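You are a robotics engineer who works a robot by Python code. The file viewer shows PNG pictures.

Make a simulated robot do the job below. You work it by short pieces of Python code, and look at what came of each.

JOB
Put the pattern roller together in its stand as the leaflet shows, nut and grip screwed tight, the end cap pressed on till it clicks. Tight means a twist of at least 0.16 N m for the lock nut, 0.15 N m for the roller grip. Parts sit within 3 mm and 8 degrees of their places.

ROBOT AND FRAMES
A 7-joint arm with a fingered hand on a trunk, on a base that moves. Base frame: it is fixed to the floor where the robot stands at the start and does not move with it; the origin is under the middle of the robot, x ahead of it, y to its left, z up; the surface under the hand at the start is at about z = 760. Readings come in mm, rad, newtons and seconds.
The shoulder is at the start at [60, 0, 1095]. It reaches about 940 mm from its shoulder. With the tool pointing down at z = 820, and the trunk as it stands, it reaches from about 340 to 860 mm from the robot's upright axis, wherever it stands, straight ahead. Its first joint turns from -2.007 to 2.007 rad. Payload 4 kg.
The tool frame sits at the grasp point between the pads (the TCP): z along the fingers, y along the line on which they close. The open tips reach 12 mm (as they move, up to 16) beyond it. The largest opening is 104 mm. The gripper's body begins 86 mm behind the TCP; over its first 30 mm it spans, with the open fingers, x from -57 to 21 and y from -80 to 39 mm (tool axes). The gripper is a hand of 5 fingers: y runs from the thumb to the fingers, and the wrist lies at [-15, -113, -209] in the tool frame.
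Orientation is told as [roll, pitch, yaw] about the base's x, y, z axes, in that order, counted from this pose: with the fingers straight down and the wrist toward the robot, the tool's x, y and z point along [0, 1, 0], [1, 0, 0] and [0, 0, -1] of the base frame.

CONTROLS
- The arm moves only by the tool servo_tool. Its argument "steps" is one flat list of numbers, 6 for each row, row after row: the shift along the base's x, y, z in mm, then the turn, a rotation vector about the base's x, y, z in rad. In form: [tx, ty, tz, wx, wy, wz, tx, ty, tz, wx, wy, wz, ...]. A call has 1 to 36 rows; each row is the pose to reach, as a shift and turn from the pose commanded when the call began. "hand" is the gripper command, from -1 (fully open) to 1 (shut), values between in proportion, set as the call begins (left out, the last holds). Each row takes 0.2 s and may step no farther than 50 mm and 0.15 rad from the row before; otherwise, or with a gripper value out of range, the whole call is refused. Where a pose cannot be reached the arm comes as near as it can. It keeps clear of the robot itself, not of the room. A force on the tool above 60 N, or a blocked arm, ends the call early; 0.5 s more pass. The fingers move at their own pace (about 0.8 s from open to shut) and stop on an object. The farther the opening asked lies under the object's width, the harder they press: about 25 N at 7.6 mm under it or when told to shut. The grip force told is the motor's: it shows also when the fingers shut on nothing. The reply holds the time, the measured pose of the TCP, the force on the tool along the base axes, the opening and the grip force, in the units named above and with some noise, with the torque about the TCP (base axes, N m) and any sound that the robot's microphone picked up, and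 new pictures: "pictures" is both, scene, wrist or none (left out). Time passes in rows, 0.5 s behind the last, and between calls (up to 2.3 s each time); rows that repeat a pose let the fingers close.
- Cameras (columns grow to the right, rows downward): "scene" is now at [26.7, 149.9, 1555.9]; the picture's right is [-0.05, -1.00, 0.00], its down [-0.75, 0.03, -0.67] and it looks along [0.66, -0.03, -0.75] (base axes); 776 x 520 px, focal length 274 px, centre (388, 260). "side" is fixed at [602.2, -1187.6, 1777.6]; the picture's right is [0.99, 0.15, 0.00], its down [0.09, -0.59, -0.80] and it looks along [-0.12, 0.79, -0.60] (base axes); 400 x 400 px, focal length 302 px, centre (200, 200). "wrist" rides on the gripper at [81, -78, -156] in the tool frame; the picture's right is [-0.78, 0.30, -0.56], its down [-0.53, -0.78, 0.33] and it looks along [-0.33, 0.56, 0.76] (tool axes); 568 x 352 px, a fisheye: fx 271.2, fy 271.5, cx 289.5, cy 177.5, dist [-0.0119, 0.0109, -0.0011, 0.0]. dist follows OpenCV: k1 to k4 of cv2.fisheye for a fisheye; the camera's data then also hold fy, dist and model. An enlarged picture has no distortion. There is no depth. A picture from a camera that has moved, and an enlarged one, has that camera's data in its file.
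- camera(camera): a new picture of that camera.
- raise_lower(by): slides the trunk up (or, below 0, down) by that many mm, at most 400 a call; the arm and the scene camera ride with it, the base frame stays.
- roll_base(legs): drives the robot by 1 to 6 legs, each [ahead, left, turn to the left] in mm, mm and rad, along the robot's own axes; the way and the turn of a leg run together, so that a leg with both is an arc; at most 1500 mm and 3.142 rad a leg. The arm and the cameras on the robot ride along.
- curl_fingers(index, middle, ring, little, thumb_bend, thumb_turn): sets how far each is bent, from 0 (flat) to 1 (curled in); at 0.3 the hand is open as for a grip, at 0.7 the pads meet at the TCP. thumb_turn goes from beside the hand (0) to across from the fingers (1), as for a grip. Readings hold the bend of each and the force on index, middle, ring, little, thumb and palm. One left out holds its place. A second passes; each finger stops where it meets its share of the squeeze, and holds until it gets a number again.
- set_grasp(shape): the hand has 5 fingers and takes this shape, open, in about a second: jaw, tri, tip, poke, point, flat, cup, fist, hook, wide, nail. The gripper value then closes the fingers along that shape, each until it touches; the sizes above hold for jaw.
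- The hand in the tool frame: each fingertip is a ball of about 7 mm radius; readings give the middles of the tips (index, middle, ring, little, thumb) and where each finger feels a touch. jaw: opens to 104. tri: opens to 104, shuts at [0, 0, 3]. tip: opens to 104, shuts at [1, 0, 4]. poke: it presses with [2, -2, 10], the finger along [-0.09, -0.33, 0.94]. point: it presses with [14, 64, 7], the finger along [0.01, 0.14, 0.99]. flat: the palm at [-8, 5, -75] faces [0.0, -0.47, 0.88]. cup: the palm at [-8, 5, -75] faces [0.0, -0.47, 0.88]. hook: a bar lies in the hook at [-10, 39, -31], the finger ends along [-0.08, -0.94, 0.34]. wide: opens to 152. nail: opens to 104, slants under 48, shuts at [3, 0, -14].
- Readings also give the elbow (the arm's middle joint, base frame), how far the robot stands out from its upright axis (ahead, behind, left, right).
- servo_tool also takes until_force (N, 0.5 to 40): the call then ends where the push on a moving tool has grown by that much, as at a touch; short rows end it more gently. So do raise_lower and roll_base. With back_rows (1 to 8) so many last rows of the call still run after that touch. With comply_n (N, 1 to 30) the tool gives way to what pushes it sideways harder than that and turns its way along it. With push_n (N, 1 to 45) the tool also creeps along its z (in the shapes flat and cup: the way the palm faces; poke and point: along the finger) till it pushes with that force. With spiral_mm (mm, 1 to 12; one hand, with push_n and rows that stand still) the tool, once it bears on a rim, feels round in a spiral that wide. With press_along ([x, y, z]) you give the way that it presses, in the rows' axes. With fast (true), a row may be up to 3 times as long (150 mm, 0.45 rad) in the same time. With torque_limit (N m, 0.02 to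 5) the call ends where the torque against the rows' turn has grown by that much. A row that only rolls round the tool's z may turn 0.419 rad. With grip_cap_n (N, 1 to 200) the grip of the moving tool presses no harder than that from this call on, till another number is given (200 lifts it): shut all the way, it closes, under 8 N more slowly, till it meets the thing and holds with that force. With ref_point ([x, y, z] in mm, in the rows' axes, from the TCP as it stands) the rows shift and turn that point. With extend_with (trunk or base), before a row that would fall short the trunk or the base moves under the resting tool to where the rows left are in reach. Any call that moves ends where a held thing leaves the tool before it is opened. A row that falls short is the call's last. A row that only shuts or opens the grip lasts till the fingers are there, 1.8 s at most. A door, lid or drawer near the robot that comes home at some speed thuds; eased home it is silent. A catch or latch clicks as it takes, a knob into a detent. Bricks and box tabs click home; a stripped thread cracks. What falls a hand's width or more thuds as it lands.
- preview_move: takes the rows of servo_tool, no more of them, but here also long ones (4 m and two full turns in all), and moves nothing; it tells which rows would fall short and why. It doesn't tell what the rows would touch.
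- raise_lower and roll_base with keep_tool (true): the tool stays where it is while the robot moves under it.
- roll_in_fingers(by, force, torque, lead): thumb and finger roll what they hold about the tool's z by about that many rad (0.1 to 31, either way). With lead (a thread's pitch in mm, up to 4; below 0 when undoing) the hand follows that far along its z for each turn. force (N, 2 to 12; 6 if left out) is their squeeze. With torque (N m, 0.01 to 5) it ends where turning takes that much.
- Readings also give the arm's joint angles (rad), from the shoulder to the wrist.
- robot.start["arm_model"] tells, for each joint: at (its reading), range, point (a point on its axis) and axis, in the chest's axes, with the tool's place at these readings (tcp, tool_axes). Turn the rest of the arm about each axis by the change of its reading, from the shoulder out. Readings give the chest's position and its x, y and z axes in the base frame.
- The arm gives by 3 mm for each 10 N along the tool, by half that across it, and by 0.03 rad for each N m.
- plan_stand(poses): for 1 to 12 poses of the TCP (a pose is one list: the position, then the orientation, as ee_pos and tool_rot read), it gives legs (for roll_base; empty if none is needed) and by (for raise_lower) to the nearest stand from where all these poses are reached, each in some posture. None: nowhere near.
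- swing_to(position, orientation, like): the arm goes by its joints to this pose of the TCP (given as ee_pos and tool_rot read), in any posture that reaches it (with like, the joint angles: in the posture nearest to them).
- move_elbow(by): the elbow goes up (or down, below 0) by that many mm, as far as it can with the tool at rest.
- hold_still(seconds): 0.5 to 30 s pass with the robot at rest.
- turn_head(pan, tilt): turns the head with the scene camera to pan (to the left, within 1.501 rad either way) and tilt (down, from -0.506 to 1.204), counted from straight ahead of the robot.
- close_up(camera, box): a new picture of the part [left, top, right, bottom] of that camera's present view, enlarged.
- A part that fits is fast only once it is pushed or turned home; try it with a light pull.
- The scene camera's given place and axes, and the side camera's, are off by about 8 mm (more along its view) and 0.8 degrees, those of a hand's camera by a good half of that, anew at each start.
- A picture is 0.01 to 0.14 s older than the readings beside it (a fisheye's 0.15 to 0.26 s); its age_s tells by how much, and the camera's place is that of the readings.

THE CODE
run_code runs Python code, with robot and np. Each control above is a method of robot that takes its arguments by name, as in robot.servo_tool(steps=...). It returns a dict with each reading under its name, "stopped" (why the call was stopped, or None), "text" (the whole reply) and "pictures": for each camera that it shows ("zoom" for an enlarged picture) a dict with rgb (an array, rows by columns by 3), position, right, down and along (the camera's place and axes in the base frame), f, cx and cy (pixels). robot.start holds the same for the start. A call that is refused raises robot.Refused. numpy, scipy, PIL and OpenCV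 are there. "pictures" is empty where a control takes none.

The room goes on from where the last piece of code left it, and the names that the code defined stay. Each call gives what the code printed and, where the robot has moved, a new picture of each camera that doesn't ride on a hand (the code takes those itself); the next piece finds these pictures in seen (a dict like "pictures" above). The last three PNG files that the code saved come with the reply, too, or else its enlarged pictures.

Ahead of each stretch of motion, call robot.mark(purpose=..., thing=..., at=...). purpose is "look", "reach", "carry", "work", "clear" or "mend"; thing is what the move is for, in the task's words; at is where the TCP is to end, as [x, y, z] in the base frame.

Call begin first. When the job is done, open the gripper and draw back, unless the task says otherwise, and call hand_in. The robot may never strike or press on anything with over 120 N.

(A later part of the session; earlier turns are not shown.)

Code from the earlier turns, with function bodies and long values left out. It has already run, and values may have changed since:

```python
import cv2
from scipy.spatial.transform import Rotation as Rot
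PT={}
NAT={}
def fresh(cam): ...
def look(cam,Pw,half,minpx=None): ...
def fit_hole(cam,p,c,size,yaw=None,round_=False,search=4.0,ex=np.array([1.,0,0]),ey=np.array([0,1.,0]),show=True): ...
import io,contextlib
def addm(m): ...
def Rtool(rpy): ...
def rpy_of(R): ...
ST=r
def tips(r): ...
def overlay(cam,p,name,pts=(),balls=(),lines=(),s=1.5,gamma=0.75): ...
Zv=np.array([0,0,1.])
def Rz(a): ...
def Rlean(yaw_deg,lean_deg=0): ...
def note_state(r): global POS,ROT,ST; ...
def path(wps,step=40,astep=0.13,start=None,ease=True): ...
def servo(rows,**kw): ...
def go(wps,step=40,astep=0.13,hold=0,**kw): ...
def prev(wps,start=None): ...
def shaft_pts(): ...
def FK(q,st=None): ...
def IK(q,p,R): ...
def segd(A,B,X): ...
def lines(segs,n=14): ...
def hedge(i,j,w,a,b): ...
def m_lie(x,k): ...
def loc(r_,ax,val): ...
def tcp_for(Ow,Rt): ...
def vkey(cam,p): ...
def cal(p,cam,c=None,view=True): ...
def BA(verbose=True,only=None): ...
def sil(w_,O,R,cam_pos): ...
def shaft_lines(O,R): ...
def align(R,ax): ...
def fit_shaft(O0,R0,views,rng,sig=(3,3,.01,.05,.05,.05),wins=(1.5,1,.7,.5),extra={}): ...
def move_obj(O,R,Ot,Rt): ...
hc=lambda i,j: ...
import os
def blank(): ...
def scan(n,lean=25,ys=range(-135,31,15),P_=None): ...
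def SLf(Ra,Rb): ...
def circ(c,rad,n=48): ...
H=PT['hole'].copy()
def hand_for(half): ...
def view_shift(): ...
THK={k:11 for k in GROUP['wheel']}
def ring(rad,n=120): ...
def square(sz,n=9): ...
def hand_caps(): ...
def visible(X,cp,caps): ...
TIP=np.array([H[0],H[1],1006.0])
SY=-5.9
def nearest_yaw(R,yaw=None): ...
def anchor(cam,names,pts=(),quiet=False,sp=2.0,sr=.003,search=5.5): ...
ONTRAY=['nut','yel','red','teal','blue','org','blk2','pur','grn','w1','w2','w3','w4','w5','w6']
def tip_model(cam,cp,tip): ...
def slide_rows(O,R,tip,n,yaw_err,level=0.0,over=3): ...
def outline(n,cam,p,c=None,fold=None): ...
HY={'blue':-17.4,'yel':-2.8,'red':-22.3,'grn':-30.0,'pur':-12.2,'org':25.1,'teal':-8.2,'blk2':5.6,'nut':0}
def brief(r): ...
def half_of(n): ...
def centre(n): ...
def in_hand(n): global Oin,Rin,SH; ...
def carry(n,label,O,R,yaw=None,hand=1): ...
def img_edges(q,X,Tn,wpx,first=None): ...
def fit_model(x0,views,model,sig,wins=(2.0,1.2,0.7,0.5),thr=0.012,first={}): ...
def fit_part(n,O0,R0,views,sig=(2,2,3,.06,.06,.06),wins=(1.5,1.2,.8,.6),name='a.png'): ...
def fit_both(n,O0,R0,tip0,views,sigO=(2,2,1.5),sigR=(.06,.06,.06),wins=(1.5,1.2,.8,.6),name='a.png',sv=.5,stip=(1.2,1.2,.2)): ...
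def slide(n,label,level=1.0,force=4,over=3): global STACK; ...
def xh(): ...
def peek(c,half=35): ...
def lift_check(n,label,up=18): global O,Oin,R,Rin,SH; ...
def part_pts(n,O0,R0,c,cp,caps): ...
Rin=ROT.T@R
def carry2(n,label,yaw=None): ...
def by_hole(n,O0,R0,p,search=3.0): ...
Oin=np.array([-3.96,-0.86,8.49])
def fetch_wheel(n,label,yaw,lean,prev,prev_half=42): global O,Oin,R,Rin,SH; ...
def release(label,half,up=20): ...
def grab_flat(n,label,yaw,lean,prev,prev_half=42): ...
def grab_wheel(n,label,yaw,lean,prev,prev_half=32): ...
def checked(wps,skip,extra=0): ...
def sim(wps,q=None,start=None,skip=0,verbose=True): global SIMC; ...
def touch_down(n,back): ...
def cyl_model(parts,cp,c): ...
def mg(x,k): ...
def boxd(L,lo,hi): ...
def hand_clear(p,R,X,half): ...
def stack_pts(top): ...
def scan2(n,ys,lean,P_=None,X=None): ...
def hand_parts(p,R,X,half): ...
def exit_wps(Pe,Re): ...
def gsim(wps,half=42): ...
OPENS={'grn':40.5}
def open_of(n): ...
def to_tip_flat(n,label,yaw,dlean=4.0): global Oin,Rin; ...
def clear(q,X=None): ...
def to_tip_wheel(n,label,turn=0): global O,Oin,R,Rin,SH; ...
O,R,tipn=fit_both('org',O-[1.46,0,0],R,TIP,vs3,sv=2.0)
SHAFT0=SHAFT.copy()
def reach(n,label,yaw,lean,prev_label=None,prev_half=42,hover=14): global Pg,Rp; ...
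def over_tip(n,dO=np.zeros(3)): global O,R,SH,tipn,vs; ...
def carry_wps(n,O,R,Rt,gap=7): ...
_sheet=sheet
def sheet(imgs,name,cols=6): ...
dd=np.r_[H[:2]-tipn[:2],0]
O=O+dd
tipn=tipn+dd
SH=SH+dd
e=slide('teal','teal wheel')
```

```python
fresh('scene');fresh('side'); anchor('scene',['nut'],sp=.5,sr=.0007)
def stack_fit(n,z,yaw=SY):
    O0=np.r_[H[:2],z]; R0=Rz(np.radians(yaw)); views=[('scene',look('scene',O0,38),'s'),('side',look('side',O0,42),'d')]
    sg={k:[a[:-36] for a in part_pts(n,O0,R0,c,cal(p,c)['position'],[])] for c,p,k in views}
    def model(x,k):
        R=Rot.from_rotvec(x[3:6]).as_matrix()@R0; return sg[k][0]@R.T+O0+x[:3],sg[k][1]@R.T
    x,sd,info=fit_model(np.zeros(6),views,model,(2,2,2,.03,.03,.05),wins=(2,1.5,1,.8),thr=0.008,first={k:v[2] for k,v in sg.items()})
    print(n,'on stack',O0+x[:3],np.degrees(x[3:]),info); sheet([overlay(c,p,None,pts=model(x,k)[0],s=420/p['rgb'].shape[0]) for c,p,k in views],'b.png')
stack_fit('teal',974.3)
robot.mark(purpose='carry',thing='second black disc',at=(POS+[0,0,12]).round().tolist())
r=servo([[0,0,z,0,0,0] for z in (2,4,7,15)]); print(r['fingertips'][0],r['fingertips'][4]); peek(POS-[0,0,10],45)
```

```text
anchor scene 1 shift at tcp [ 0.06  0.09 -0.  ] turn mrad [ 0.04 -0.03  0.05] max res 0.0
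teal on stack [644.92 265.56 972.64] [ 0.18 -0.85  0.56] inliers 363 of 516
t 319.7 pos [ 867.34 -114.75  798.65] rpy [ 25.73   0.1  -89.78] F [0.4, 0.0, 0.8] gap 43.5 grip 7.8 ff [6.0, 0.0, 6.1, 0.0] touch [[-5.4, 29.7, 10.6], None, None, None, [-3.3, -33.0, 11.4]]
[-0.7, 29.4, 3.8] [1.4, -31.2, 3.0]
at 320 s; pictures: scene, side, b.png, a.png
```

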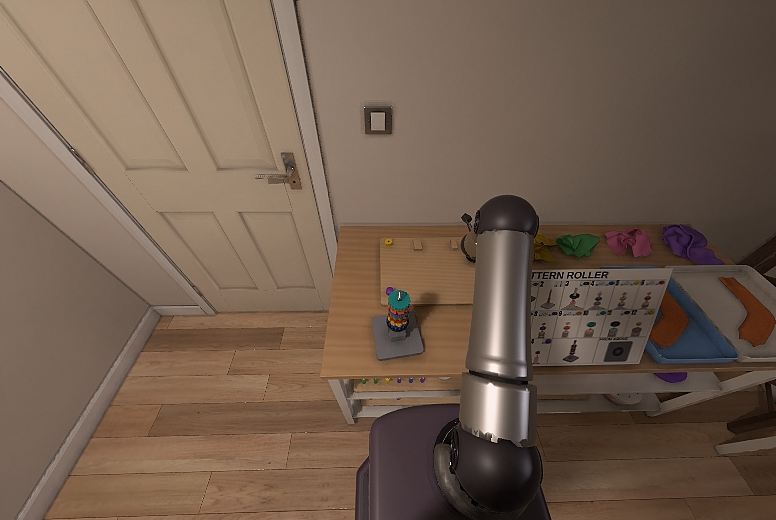

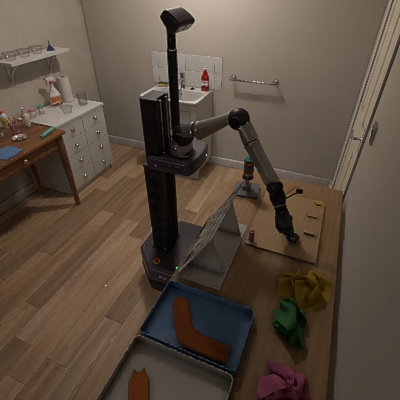

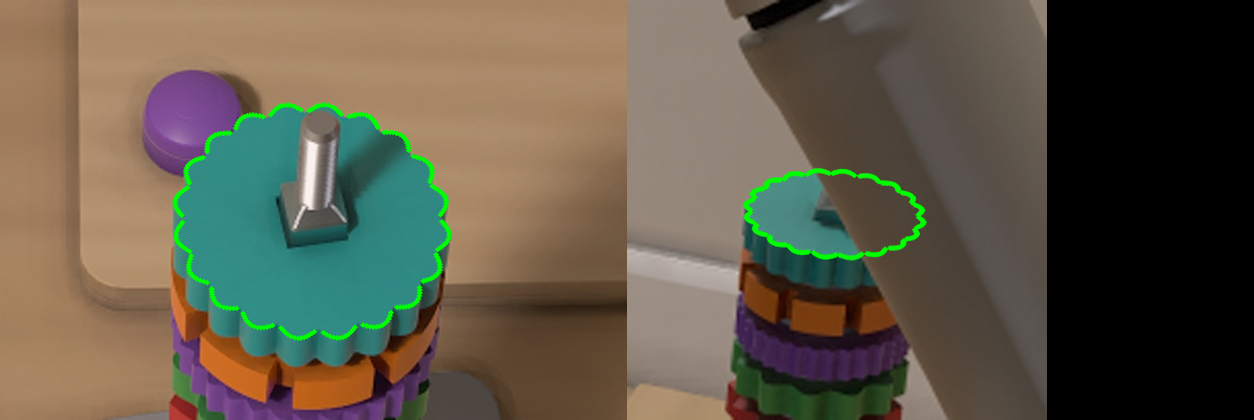

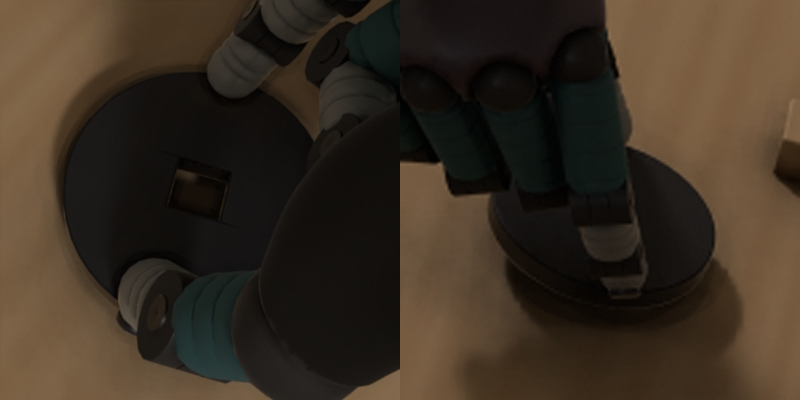

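```python
def to_tip_disc(n,label):
    global Oin,Rin,SH,O,R
    ONTRAY.remove(n); SH=anchor('wrist',ONTRAY); f=np.array(ST['fingertips']); SH=np.array([1.0,0.8,-0.3])
    Ow=POS+ROT@np.array([-3.7,f[[0,4],1].mean()+0.5,9.5]); fresh('side')
    O,R=fit_part(n,Ow,Rz(np.radians(HY[n])),[('wrist',look('wrist',Ow,42),'w')],sig=(2,2,.7,.06,.06,.03),name=None)
    Oin=ROT.T@(O-POS); Rin=ROT.T@R; print(Oin)
    wps=carry_wps(n,O+[1.6,2.3,0],R,nearest_yaw(R),gap=6); rows=checked(wps,-5,1)
    robot.mark(purpose='carry',thing=label,at=wps[-1][0].round().tolist())
    r=servo(rows); over_tip(n)
to_tip_disc('blk2','second black disc')
```

```text
anchor wrist 0 shift at tcp [0. 0. 0.] turn mrad [0. 0. 0.] max res None
  coarse shift [-1.  -0.2]
blk2 at [ 867.37 -114.8   787.69] tilt deg [ 1.57 -0.39] yaw 2.8 inliers 69 of 85
[-4.74  0.07  9.89]
16 rows; easel [62, 95, 92, 214, 84, 220] shaft {'fore': 137, 'wrist': 92, 'palm': 101, 'cam': 187, 'fing': 76, 'upper': 225} ik err 0.000
t 323.5 pos [ 643.96  263.26 1031.9 ] rpy [ 27.58  -0.44 -98.53] F [-0.2, 0.3, -0.4] gap 43.4 grip 7.8 ff [5.5, 0.0, 5.7, 0.1] touch [[-4.7, 30.3, 11.1], None, None, None, [-5.2, -33.0, 10.8]]
anchor wrist 1 shift at tcp [2.19 0.34 1.23] turn mrad [-0.08 -2.73  0.98] max res 0.1
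  coarse shift [0.6 0.6]
blk2 part-tip [ 1.36 -1.2  16.72] tilt deg [2.43 0.26] yaw -7.3 sd [0.11 0.15 0.59] inliers 195 of 251 tip [ 645.28  265.13 1005.98] view [-0.52  0.32  0.39] tip pts [14, 34]
in-hand change [ 0.29 -0.54 -0.45]
at 323 s; pictures: scene, side, a.png
```

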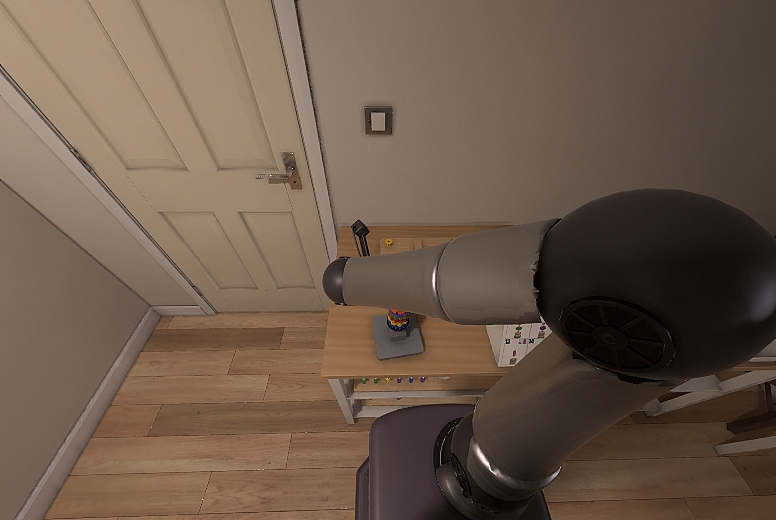

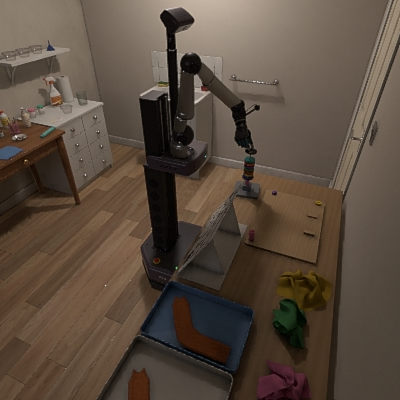

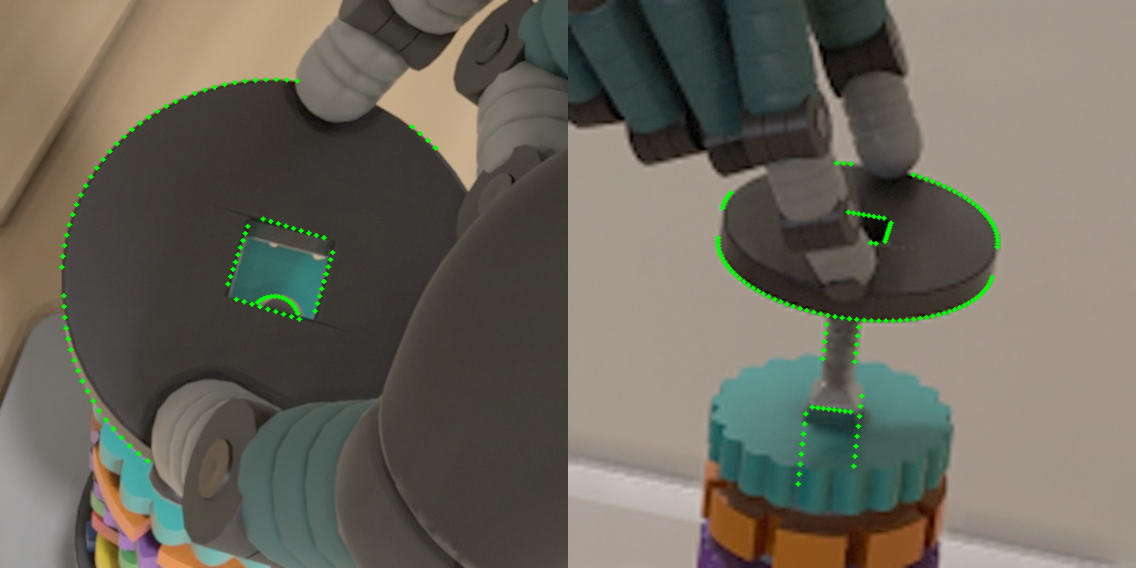

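```python
STACK=973.8
e=slide('blk2','second black disc',level=0.8,over=4); print(e)
```

```text
t 326.6 pos [641.57 263.12 988.67] rpy [ 29.38   0.02 -97.08] F [0.4, 0.3, 0.5] gap 42.9 grip 8.0 ff [8.5, 0.0, 7.7, 0.0] touch [[-4.8, 30.3, 11.0], None, None, None, [-4.4, -33.2, 10.3]]
    stopped in row 10: the force on the tool changed by as much as was asked; the commanded pose now lies on the row's line, as far along as the tool got
down 43.2 of 41.9 [-0.361, 0.234, 0.433, 2.248, 2.087, -1.11, -0.01]
1.336053862916856
at 327 s; pictures: scene, side, a.png
```

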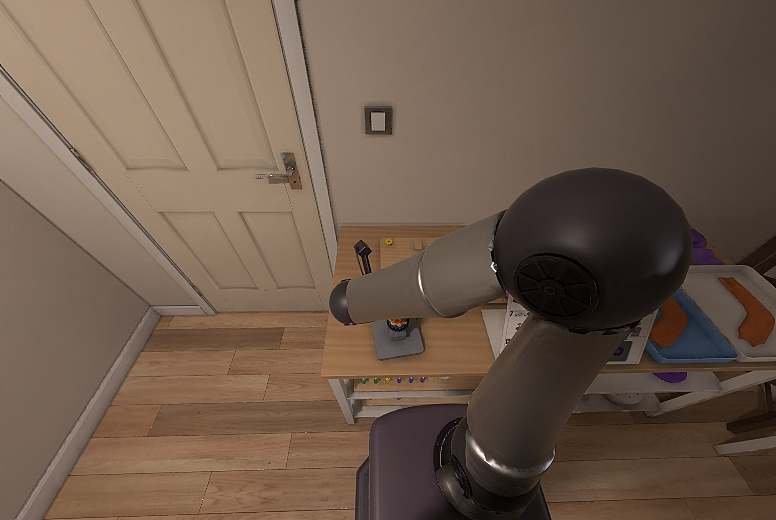

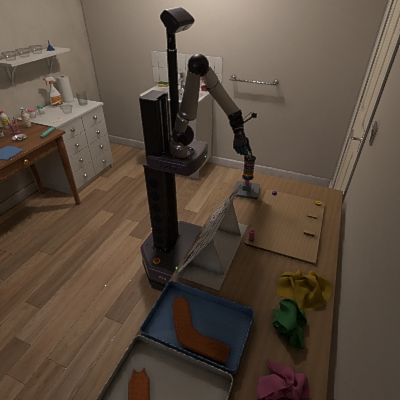

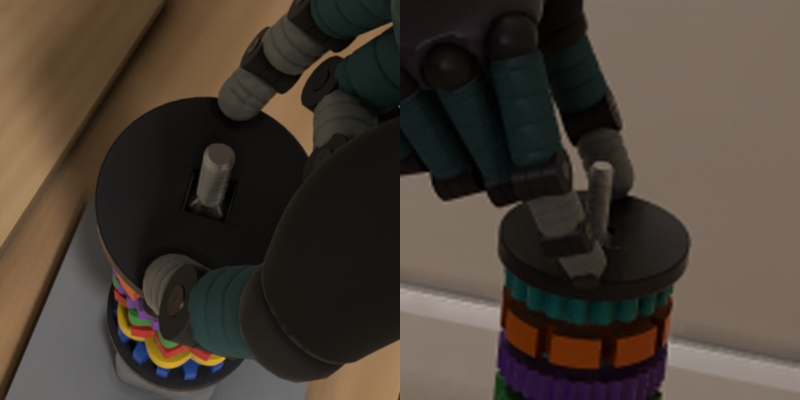

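```python
STACK=980.6; BOW=0; OPENS['nut']=29
def touch_down(n,back,h=9.6):
    d=centre(n); dz=d[2]-THK[n]+h
    rows=[[d[0],d[1],min(0,dz+8),0,0,0]]+[[d[0],d[1],dz+z,0,0,0] for z in (4,2,0.5,-1,-2.2,-3.4,-4.6,-4.6+back)]
    return servo(rows,until_force=2,back_rows=1)
reach('nut','lock nut',-14.6,0,'second black disc',44)
touch_down('nut',0.8,8.5)
r=servo([[0]*6],hand=1,grip_cap_n=8); f=np.array(r['fingertips']); print(f); peek(PT['nut'],32)
```

```text
19 rows; easel [166, 270, 227, 374, 202, 161] shaft {'fore': 110, 'wrist': 89, 'cam': 166, 'upper': 139, 'palm': 102, 'fing': 76} ik err 0.000
t 328.6 pos [ 640.96  264.28 1009.55] rpy [ 29.34   0.11 -97.04] F [-0.4, 0.6, -0.1] gap 76.0 grip 0.0 ff [0.0, 0.1, 0.0, 0.1] touch None
t 332.7 pos [1034.05  181.91  796.74] rpy [  0.11   0.11 -14.67] F [0.4, -0.3, 0.6] gap 41.7 grip 0.1 ff [0.0, 0.0, 0.0, 0.0] touch None
easel 159 shaft 112 [0.056, 1.36, 0.571, 0.819, 2.016, -0.548, -2.37]
anchor wrist 1 shift at tcp [ 2.02 -0.02  0.67] turn mrad [-0.15 -0.76  0.39] max res 0.0
nut moved [0. 0. 0.] yaw 0.0 offset [ -2.32  -0.25 -11.06]
t 335.2 pos [1033.22  181.96  784.59] rpy [  0.14   0.12 -14.81] F [-0.3, -0.5, 0.8] gap 42.7 grip 0.1 ff [0.0, 0.0, 0.0, 0.0] touch None
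    a touch in row 6; it went on from row 9
t 336.9 pos [1033.22  181.96  784.69] rpy [  0.14   0.12 -14.8 ] F [1.0, -1.1, 0.6] gap 23.5 grip 8.1 ff [7.3, 0.1, 7.3, 0.0] touch [[-0.5, 12.0, 4.4], None, None, None, [-1.3, -15.9, 2.6]]
[[  0.   17.5   4. ]
 [ -9.3  -2.9 -54.1]
 [-25.1  -6.9 -61.2]
 [-35.5  -8.5 -66.9]
 [ -0.1 -20.9   2.8]]
at 337 s; pictures: scene, side, a.png
```

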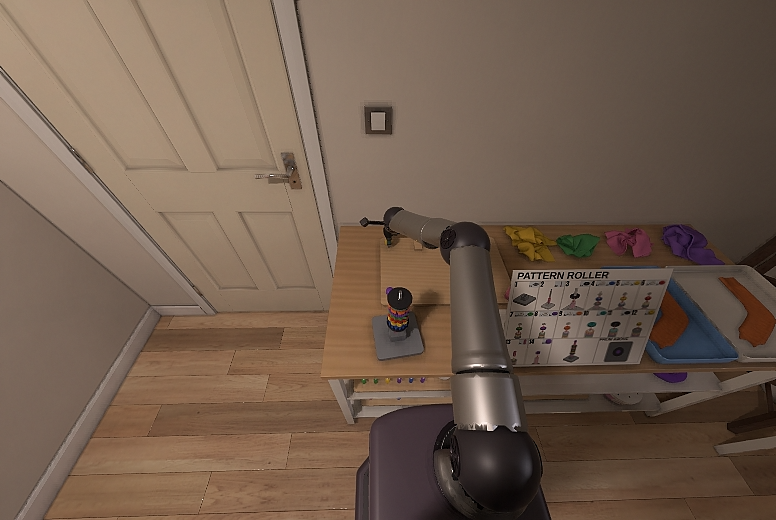

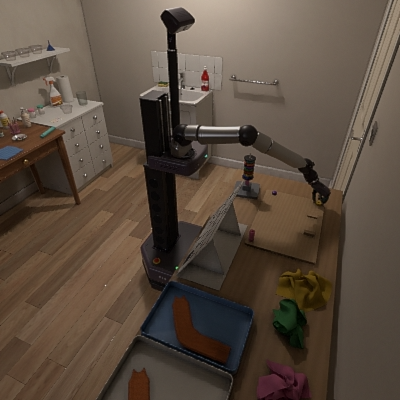

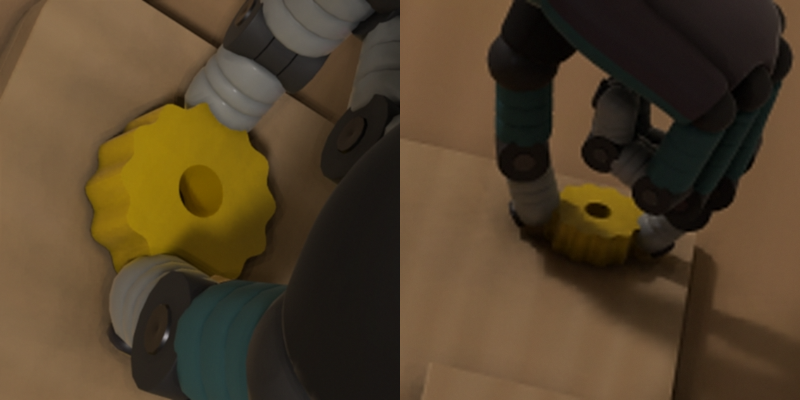

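```python
DISCZ=980.6
def tip_model(cam,cp,tip):
    d=cp-tip; s=np.array([-d[1],d[0],0]); s/=np.linalg.norm(s)
    X,Tn=lines([(k*3.8*s+[0,0,-2],k*3.8*s+[0,0,-21]) for k in (1,-1)],14)
    if cam!='side':
        A,B=ring(3.85,30); A[:,2]=-1.0; ok=(A[:,:2]@d[:2])<0; X=np.r_[X,A[ok]];Tn=np.r_[Tn,B[ok]]
    A,B=ring(32,40); A[:,2]=DISCZ-1006; face=(A[:,:2]@d[:2])>0; A[face,2]-=7
    keep=np.abs(A[:,:2]@s[:2])>6 
    return np.r_[X,A[keep]],np.r_[Tn,B[keep]]
ONTRAY[:]=[]; f=np.array(ST['fingertips']); c=POS+ROT@f[[0,4]].mean(0); c[2]=POS[2]-0.5
O,R=fit_part('nut',c,np.eye(3),[('wrist',look('wrist',c,24),'w')],sig=(2,2,1.5,.03,.03,.06),name='b.png')
Oin=ROT.T@(O-POS); Rin=ROT.T@R; print(Oin)
wps=carry_wps('nut',O+[1.0,0.3,0],align(R,Zv),align(R,Zv),gap=5); rows=np.vstack([[0,0,3,0,0,0],checked(wps,-5,1)])
robot.mark(purpose='carry',thing='lock nut',at=wps[-1][0].round().tolist())
r=servo(rows); print(r['joint angles'],r.get("joints allow a turn about the tool's z of"))
SV_=1.5; over_tip('nut')
```

```text
hole: shift [0.92 0.09 0.  ] turn 0.0 size 8.71 rms 0.01
nut at [1032.24  182.82  784.84] tilt deg [-0.24 -0.17] yaw 2.5 inliers 203 of 211
[ 0.59 -1.16 -0.15]
15 rows; easel [167, 256, 242, 374, 235, 162] shaft {'fore': 115, 'wrist': 105, 'palm': 121, 'cam': 168, 'fing': 52, 'upper': 143} ik err 0.000
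t 340.8 pos [ 644.99  263.48 1023.68] rpy [  0.17   0.1  -14.74] F [0.1, -1.0, -0.2] gap 23.4 grip 8.3 ff [7.2, 0.0, 7.1, 0.0] touch [[0.2, 12.2, 4.3], None, None, None, [-0.7, -15.7, 4.1]]
[0.431, -0.126, 0.759, 2.306, 2.744, -0.344, -2.436] [5.585, 0.0]
anchor wrist 0 shift at tcp [0. 0. 0.] turn mrad [0. 0. 0.] max res None
  hole: shift [ 0.28 -0.08  0.  ] turn 0.0 size 8.68 rms 0.01
nut part-tip [-0.26 -1.18 18.66] tilt deg [-0.1  -0.03] yaw 2.7 sd [0.1  0.16 0.13] inliers 492 of 548 tip [ 645.32  263.54 1005.81] view [ 0.64 -1.63  1.1 ] tip pts [24, 62]
in-hand change [-1.64  1.51 -0.65]
at 341 s; pictures: scene, side, b.png, a.png
```

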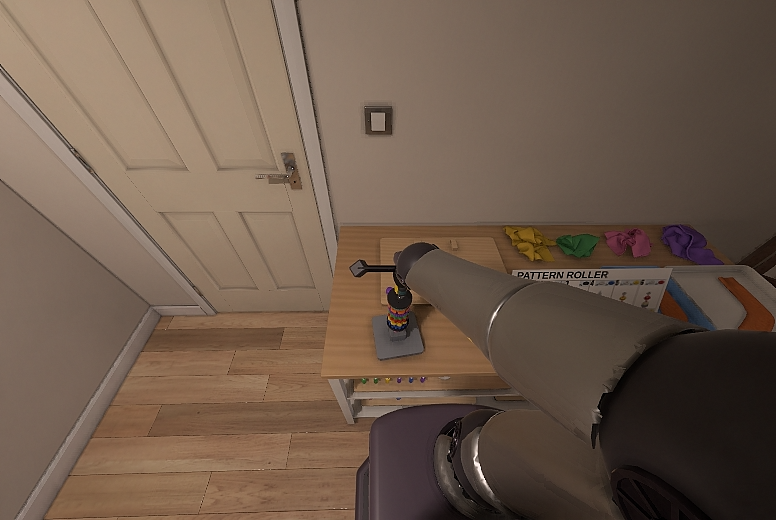

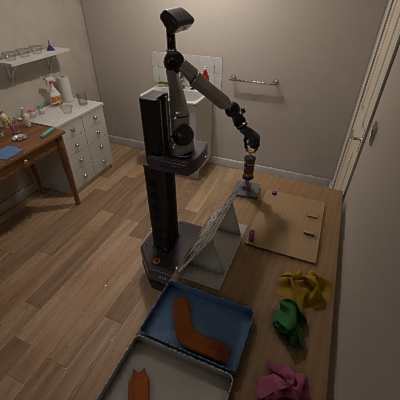

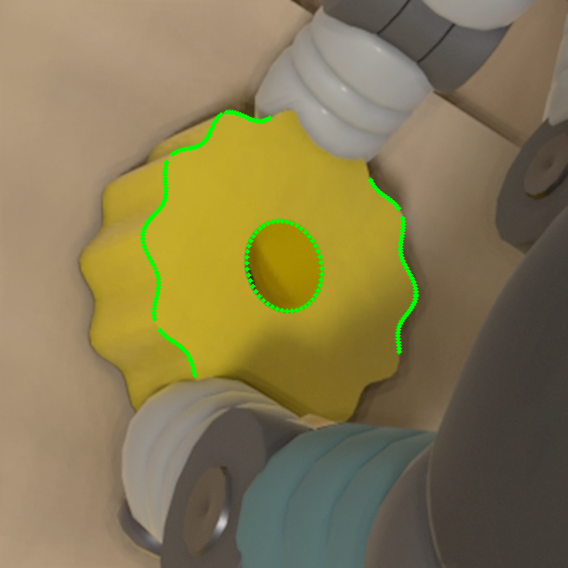

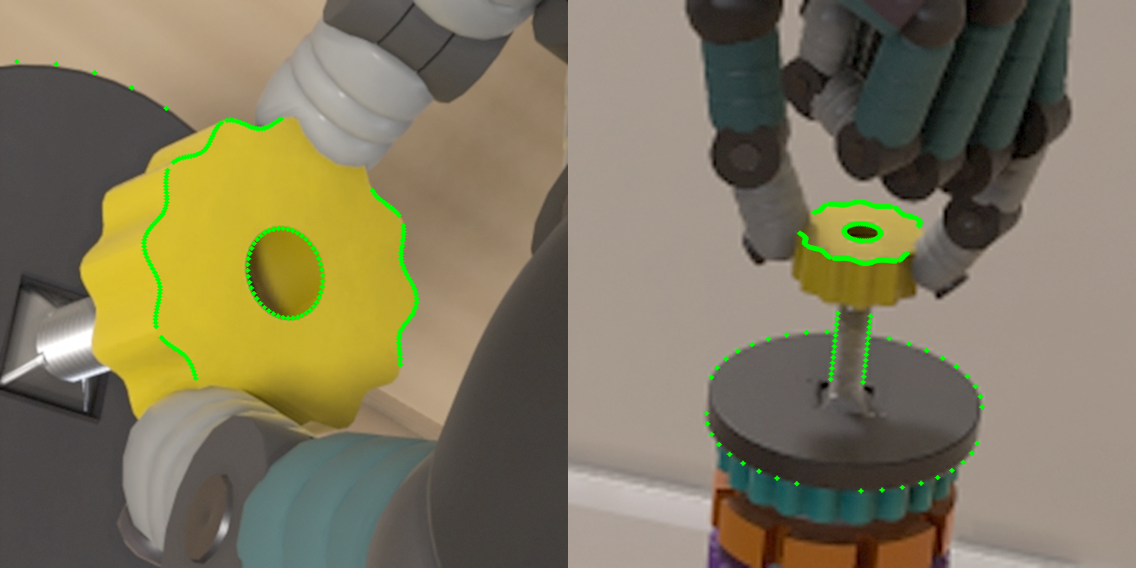

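```python
def fit_top(n,O0,R0,tip0,views,part_fn,tipm,sv=1.5,wins=(1.5,1.2,.8,.6),sigR=(.05,.05,.06),sigO=(2,2,1.5),stip=(.5,.5,.3),name='a.png'):
    sg={};first={}
    for c,p,k in views:
        cp=cal(p,c)['position']; X,Tn,fs=part_fn(c,cp,O0,R0); Xt,Tt=tipm(c,cp,tip0,O0)
        sg[k]=(X,Tn,Xt,Tt,c); first[k]=np.r_[fs,np.zeros(len(Xt),bool)]
    def model(x,k):
        X,Tn,Xt,Tt,c=sg[k]; R=Rot.from_rotvec(x[3:6]).as_matrix()@R0; sh=-x[9:12] if c=='wrist' else 0
        return np.r_[X@R.T+O0+x[:3]+(x[9:12] if c!='wrist' else 0),Xt+tip0+x[6:9]+sh],np.r_[Tn@R.T,Tt]
    x,sd,info=fit_model(np.zeros(12),views,model,list(sigO)+list(sigR)+list(stip)+[sv]*3,wins=wins,thr=0.008,first=first)
    O,R=O0+x[:3]+x[9:12],Rot.from_rotvec(x[3:6]).as_matrix()@R0; tip=tip0+x[6:9]
    print(n,'part-tip',O-tip,'tilt deg',np.degrees(R[:2,2]),'sd',np.degrees(sd[3:5]),info,'tip',tip,'view',x[9:12],[len(v[2]) for v in sg.values()])
    if name: sheet([overlay(c,p,None,pts=model(x,k)[0],s=568/p['rgb'].shape[0],gamma=0.6) for c,p,k in views],name)
    return O,R,tip,x[9:12]
def behind_cyl(W_,cp,top,h,rad):
    hid=np.zeros(len(W_),bool)
    for zz in np.linspace(0,-h,max(3,int(h/2))):
        s=(top[2]+zz-W_[:,2])/(cp[2]-W_[:,2]); Q=W_+(cp-W_)*s[:,None]-top; hid|=(s>0)&(np.linalg.norm(Q[:,:2],axis=1)<rad)
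    return hid
def tipm_nut(c,cp,tip,O0):
    d=cp-tip; s=np.array([-d[1],d[0],0]); s/=np.linalg.norm(s)
    X,Tn=lines([(k*3.8*s+[0,0,-2],k*3.8*s+[0,0,-23.5]) for k in (1,-1)],40 if c=='wrist' else 14)
    A,B=ring(32,60); A[:,2]=DISCZ-1006; face=(A[:,:2]@d[:2])>0; A[face,2]-=7
    X=np.r_[X,A];Tn=np.r_[Tn,B]; ok=~behind_cyl(X+tip,cp,O0,12,15.6)&visible(X+tip,cp,hand_caps())
    return X[ok],Tn[ok]
fresh('scene'); Ow=POS+ROT@Oin
vs=[('wrist',look('wrist',Ow-[0,0,20],42),'w'),('side',look('side',Ow-[0,0,20],45),'d'),('scene',look('scene',Ow-[0,0,20],40),'s')]
O,R,tipn,vsh=fit_top('nut',Ow+[0.2,0,0],ROT@Rin,TIP,vs,lambda c,cp,O0,R0:part_pts('nut',O0,R0,c,cp,hand_caps()),tipm_nut,wins=(2,1.5,1.2,.8,.6))
```

```text
nut part-tip [-0.22 -0.42 18.55] tilt deg [-0.29  0.  ] sd [0.09 0.15] inliers 583 of 654 tip [ 645.33  265.09 1004.72] view [0.6  0.85 0.16] [51, 86, 44]
at 341 s; pictures: a.png
```

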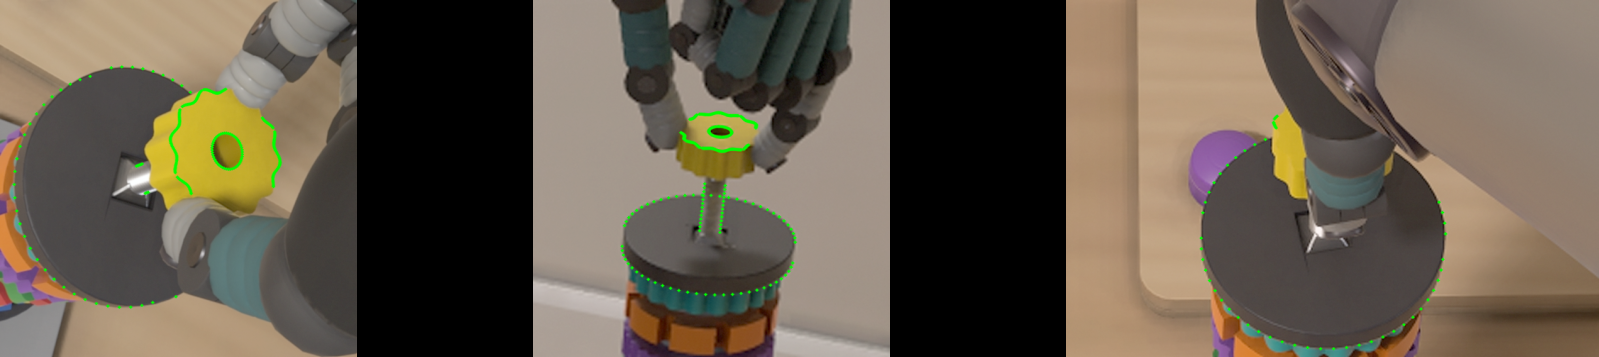

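```python
DISCZ=979.5
d=np.r_[tipn[:2]-O[:2],0]; z0=POS[2]; NZ0=O[2]-12
robot.mark(purpose='carry',thing='lock nut',at=(POS+d-[0,0,25]).round().tolist())
r=servo([np.r_[d-[0,0,z],0,0,0] for z in (2,4,6,8,10,13,16,19,22,25,28,31,33)],until_force=3)
print('down',z0-POS[2],'nut bottom',NZ0-(z0-POS[2]),r['moment']); peek(np.r_[H[:2],POS[2]-10],38)
```

```text
t 343.7 pos [645.03 264.33 998.59] rpy [  0.14   0.13 -14.72] F [0.4, -0.1, 1.2] gap 23.6 grip 8.3 ff [8.5, 0.0, 8.1, 0.0] touch [[0.7, 13.1, 3.8], None, None, None, [0.4, -16.2, 2.9]]
    stopped in row 12: the force on the tool changed by as much as was asked; the commanded pose now lies on the row's line, as far along as the tool got
down 25.08961159392709 nut bottom 986.1843393138299 [0.0, -0.03, 0.0]
at 344 s; pictures: scene, side, a.png
```

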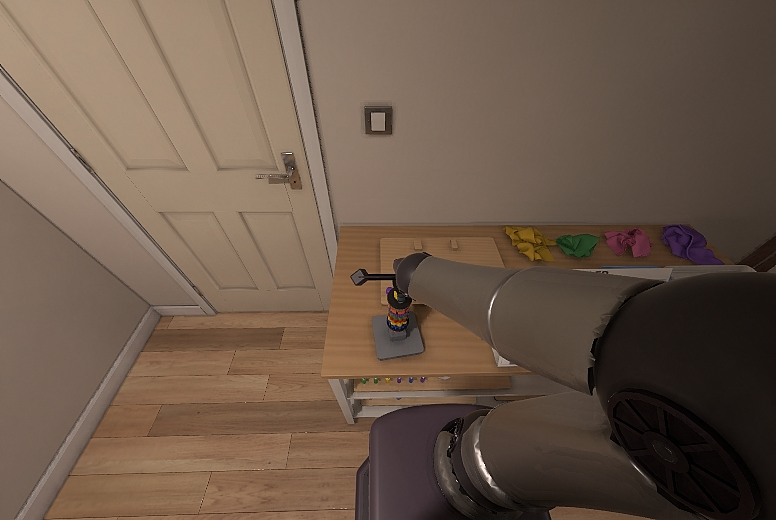

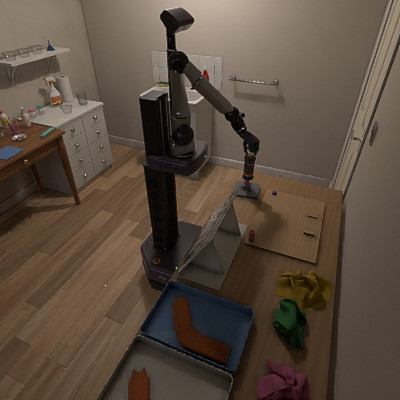

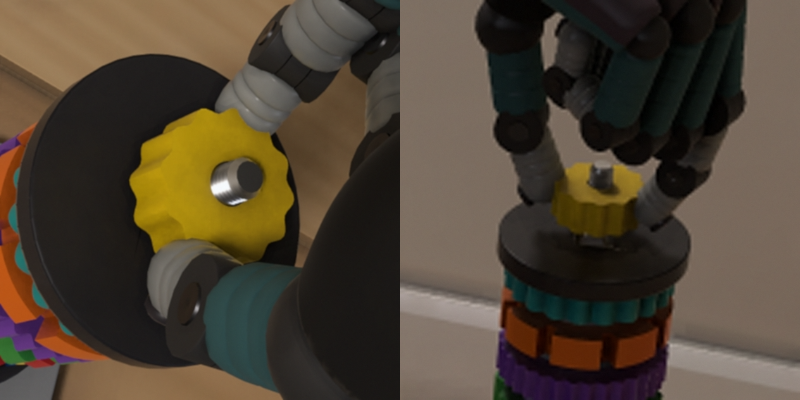

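```python
def nut_pose(z,yaw0=None,name='a.png'):
    fresh('side'); c=np.r_[H[:2],z]
    vs=[('wrist',look('wrist',c-[0,0,8],36),'w'),('side',look('side',c-[0,0,12],42),'d')]
    # coarse turn of the teeth from the wrist picture
    m=fit_hole('wrist',vs[0][1],c-vsh,8.6,round_=True,search=2,show=False)
    best=None
    for y in (np.arange(0,30,5) if yaw0 is None else [yaw0]):
        with contextlib.redirect_stdout(io.StringIO()) as so:
            res=fit_top('nut',c-vsh,Rz(np.radians(y)),TIP-[0,0,0],vs,lambda cc,cp,O0,R0:[a[:len(a)] for a in nutpts(cc,cp,O0,R0)],tipm_nut,wins=(1.5,1,.6),sigR=(.02,.02,.06),sigO=(1.5,1.5,2.5),name=None)
        k=int(so.getvalue().split('inliers ')[1].split()[0])
        if best is None or k>best[0]: best=(k,res,so.getvalue())
    O_,R_,tip_,_=best[1]; print(best[2].strip()); print('gap to disc %.2f'%(O_[2]-12-(tip_[2]-1006+DISCZ)),'yaw mod 30: %.1f'%(np.degrees(np.arctan2(R_[1,0],R_[0,0]))%30))
    sheet([cv2.resize(vs[0][1]['rgb'],(400,400)),vs[1][1]['rgb']],name)
def nutpts(c,cp,O0,R0):
    X,Tn,fs=part_pts('nut',O0,R0,c,cp,hand_caps()); k=np.linalg.norm(X[:,:2],axis=1)>8; return X[k],Tn[k],fs[k]
nut_pose(998.2,name='b.png')
robot.mark(purpose='work',thing='lock nut',at=(POS-[0,0,6]).round().tolist())
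r=robot.roll_in_fingers(by=6.28,force=6,torque=0.22,lead=2.0); note_state(r); print(r['text'])
nut_pose(996)
```

```text
nut part-tip [ 0.23 -0.48 -6.84] tilt deg [-1.18  1.73] sd [0.14 0.22] inliers 330 of 476 tip [ 645.23  265.35 1006.01] view [0.02 0.68 1.94] [66, 50]
gap to disc 7.66 yaw mod 30: 1.2
time: 364.2
ee_pos: [645.9, 265.0, 997.2]
tool_rot: [0.002, 0.002, -0.259]
force: [0.3, 0.0, 0.0]
moment: [0.0, 0.02, 0.02]
finger_gap: 30.2
grip_force: 0.0
shape: tip
bend: [0.59, 0.96, 0.97, 0.99, 0.6, 1.0]
finger forces: [0.1, 0.1, 0.0, 0.0, 0.0, 0.1]
fingertips: [[9.2, 19.5, 3.8], [-8.3, -2.7, -51.4], [-24.7, -5.5, -58.5], [-36.4, -7.1, -65.9], [-7.6, -22.8, 2.2]]
joint angles: [0.534, -0.038, 0.894, 2.342, 2.395, -0.291, -2.091]
elbow: [275.2, 254.3, 1443.3]
trunk travel left (down, up): [-675.0, 315.0]
robot x, y, heading: [229.6, 257.4, -0.239]
stands out: [452.0, 276.0, 276.0, 276.0]
chest position: [227.9, 259.6, 1094.7]
chest axes: [[0.9715, -0.237, -0.0005], [0.237, 0.9715, -0.0009], [0.0007, 0.0007, 1.0]]
head pan, tilt: [-0.047, 0.841]
fingers rolled: 6.248
strokes: 10
nut part-tip [ 0.22 -1.04 -9.14] tilt deg [-0.24  1.46] sd [0.13 0.14] inliers 412 of 621 tip [ 645.24  264.99 1005.81] view [-0.13  0.39  0.7 ] [76, 47]
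gap to disc 5.36 yaw mod 30: 16.5
at 364 s; pictures: scene, side, b.png, a.png
```

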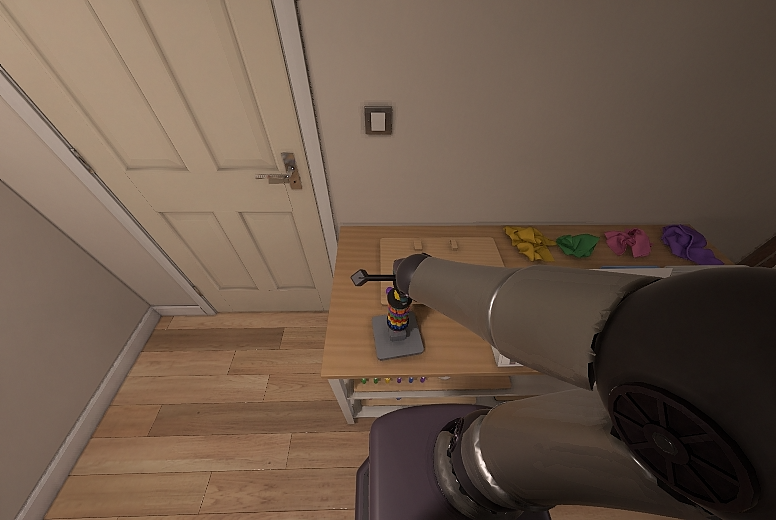

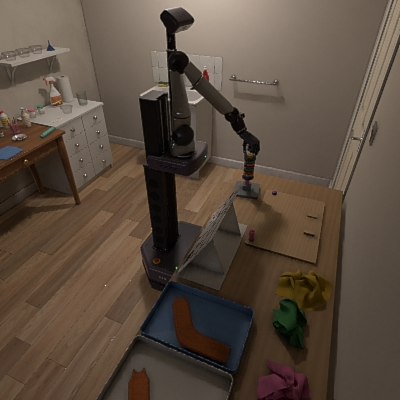

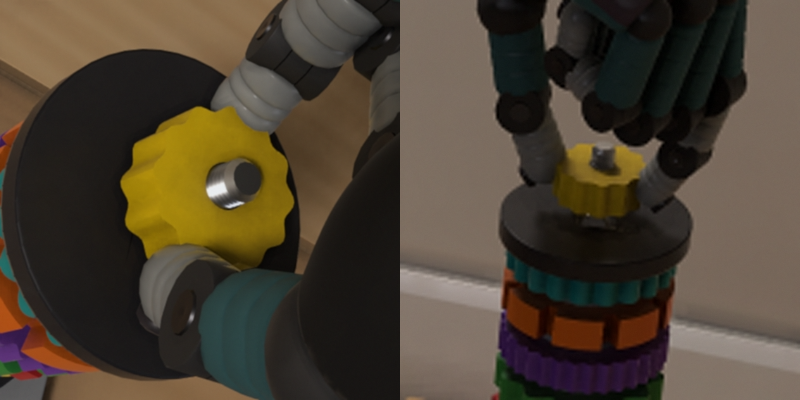

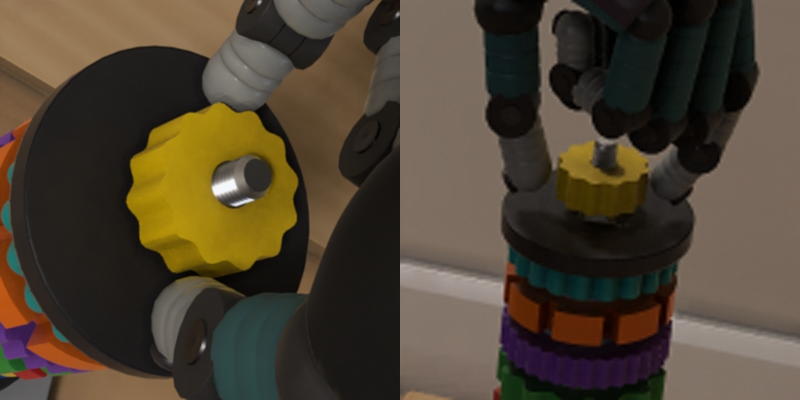

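```python
robot.mark(purpose='work',thing='lock nut',at=(POS-[0,0,4]).round().tolist())
r=robot.roll_in_fingers(by=14,force=6,torque=0.22,lead=2.0); note_state(r); brief(r); print(r['moment'],r['fingertips'][0],r['fingertips'][4])
nut_pose(992)
```

```text
t 408.1 pos [645.41 264.93 992.85] rpy [  0.08   0.08 -14.73] F [0.2, 0.1, -0.5] gap 30.3 grip 0.1 ff [0.1, 0.0, 0.0, 0.1] touch None
    fingers rolled: 13.963
    strokes: 21
[-0.05, 0.02, 0.0] [5.3, 23.8, 4.3] [-7.5, -22.0, 2.8]
nut part-tip [ -0.05  -1.42 -14.63] tilt deg [ 6.94 -1.53] sd [0.17 0.2 ] inliers 298 of 651 tip [ 645.67  265.15 1005.96] view [-0.95  0.62  1.09] [92, 47]
gap to disc -0.13 yaw mod 30: 4.2
at 408 s; pictures: scene, side, a.png
```

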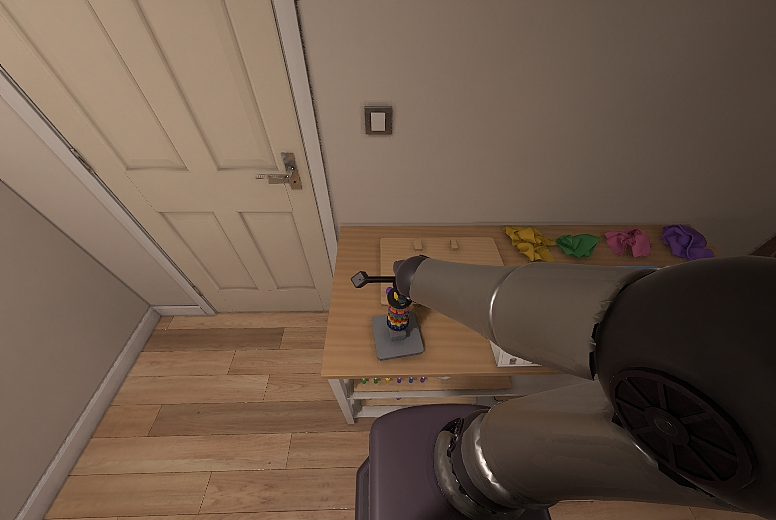

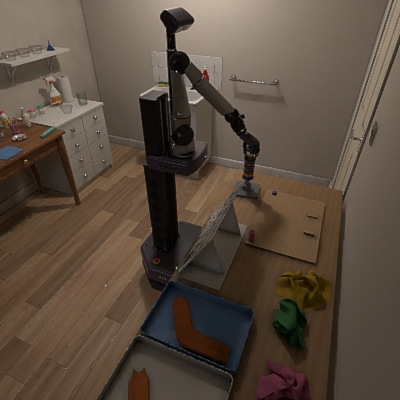

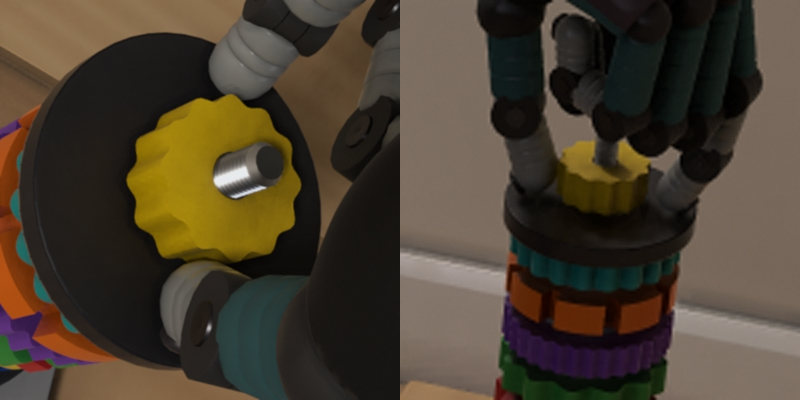

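```python
import inspect
print(POS, rpy_of(ROT))
```

```text
[645.41 264.93 992.85] [ 0.    0.   -0.26]
at 408 s; pictures: none, as the robot has not moved
```

```python
for c in ('scene','side','wrist'): fresh(c)
ims=[]
for c,h in (('wrist',45),('scene',60),('side',70)):
    p=look(c,[645.7,265,985],h); ims.append(cv2.resize(p['rgb'],(520,520)))
sheet(ims,'a.png',3)
ims=[]
for c,h in (('scene',90),('side',110)):
    p=look(c,[645.7,265,790],h); ims.append(cv2.resize(p['rgb'],(600,600)))
sheet(ims,'b.png',2)
print(ST['text'])
```

```text
time: 408.1
ee_pos: [644.3, 264.2, 993.0]
tool_rot: [0.002, 0.002, -0.259]
force: [0.2, 0.1, -0.5]
mean force: [-0.28, -0.08, 0.1]
moment: [-0.05, 0.02, 0.0]
finger_gap: 30.3
grip_force: 0.1
shape: tip
bend: [0.57, 0.95, 0.97, 0.99, 0.62, 1.0]
finger forces: [0.1, 0.0, 0.0, 0.1, 0.0, 0.1]
fingertips: [[5.3, 23.8, 4.3], [-8.6, -3.1, -51.5], [-24.5, -6.6, -57.7], [-36.4, -7.1, -65.9], [-7.5, -22.0, 2.8]]
joint angles: [0.539, -0.019, 0.908, 2.349, 2.309, -0.29, -2.005]
elbow: [278.2, 248.7, 1444.5]
trunk travel left (down, up): [-675.0, 315.0]
robot x, y, heading: [229.6, 257.4, -0.239]
stands out: [453.0, 276.0, 276.0, 276.0]
chest position: [228.0, 259.5, 1094.7]
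chest axes: [[0.9715, -0.237, -0.0005], [0.237, 0.9715, -0.0008], [0.0007, 0.0007, 1.0]]
head pan, tilt: [-0.047, 0.841]
fingers rolled: 13.963
strokes: 21
at 408 s; pictures: a.png, b.png
```

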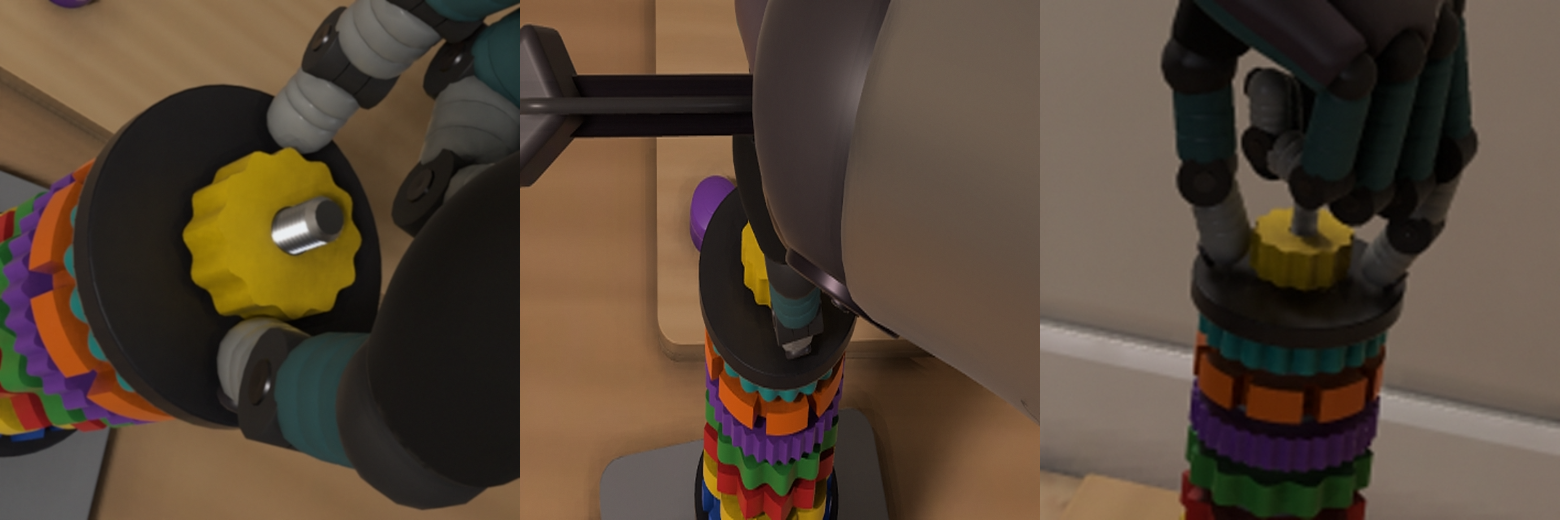

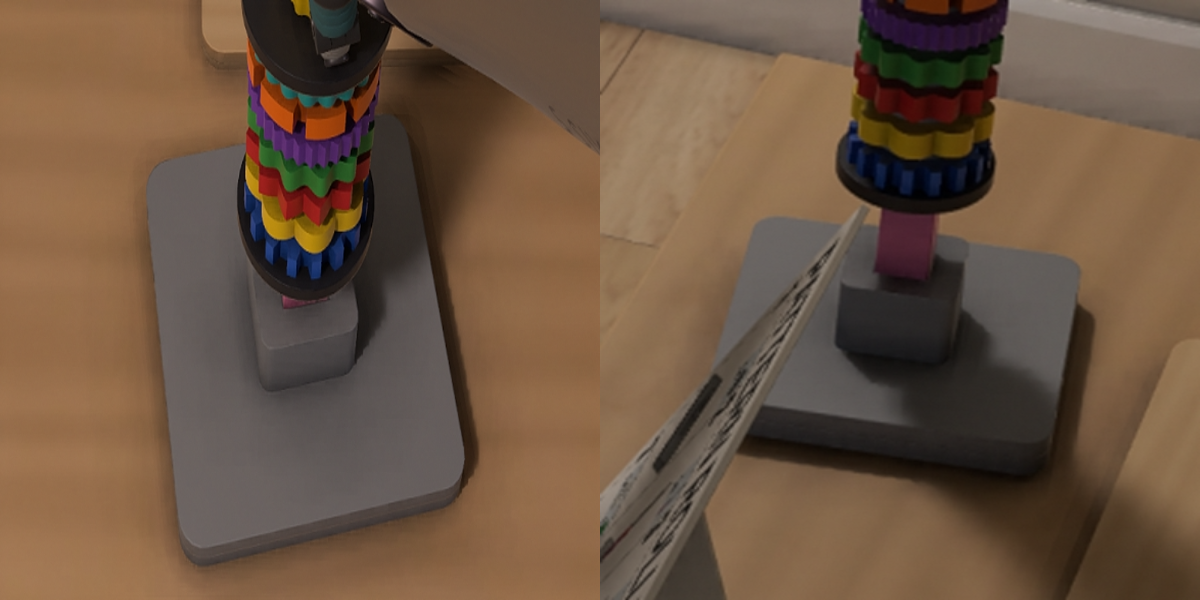

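```python
REF={c:NAT[c] for c in ('scene','side','wrist')}
REFZ={'stand':look('scene',[645.7,265,790],90),'nut':look('wrist',[645.7,265,985],45)}
robot.mark(purpose='work',thing='lock nut',at=[645,265,992])
r=robot.roll_in_fingers(by=6.0,force=6,torque=0.22,lead=1.0); note_state(r); brief(r)
for c in ('scene','side'): fresh(c)
ims=[]
for c,P_,h in (('wrist',[645.7,265,985],45),('side',[645.7,265,985],70),('scene',[645.7,265,790],90)):
    p=look(c,P_,h); ims.append(cv2.resize(p['rgb'],(520,520)))
sheet(ims,'a.png',3)
```

```text
t 437.7 pos [645.6  262.15 991.6 ] rpy [  0.26  -0.15 -77.93] F [0.6, 0.4, 0.1] gap 35.2 grip 0.0 ff [0.1, 0.1, 0.0, 0.0] touch None
    fingers rolled: 4.346
    strokes: 7
    stopped: the twist at the wrist rose to the torque asked for
at 438 s; pictures: scene, side, a.png
```

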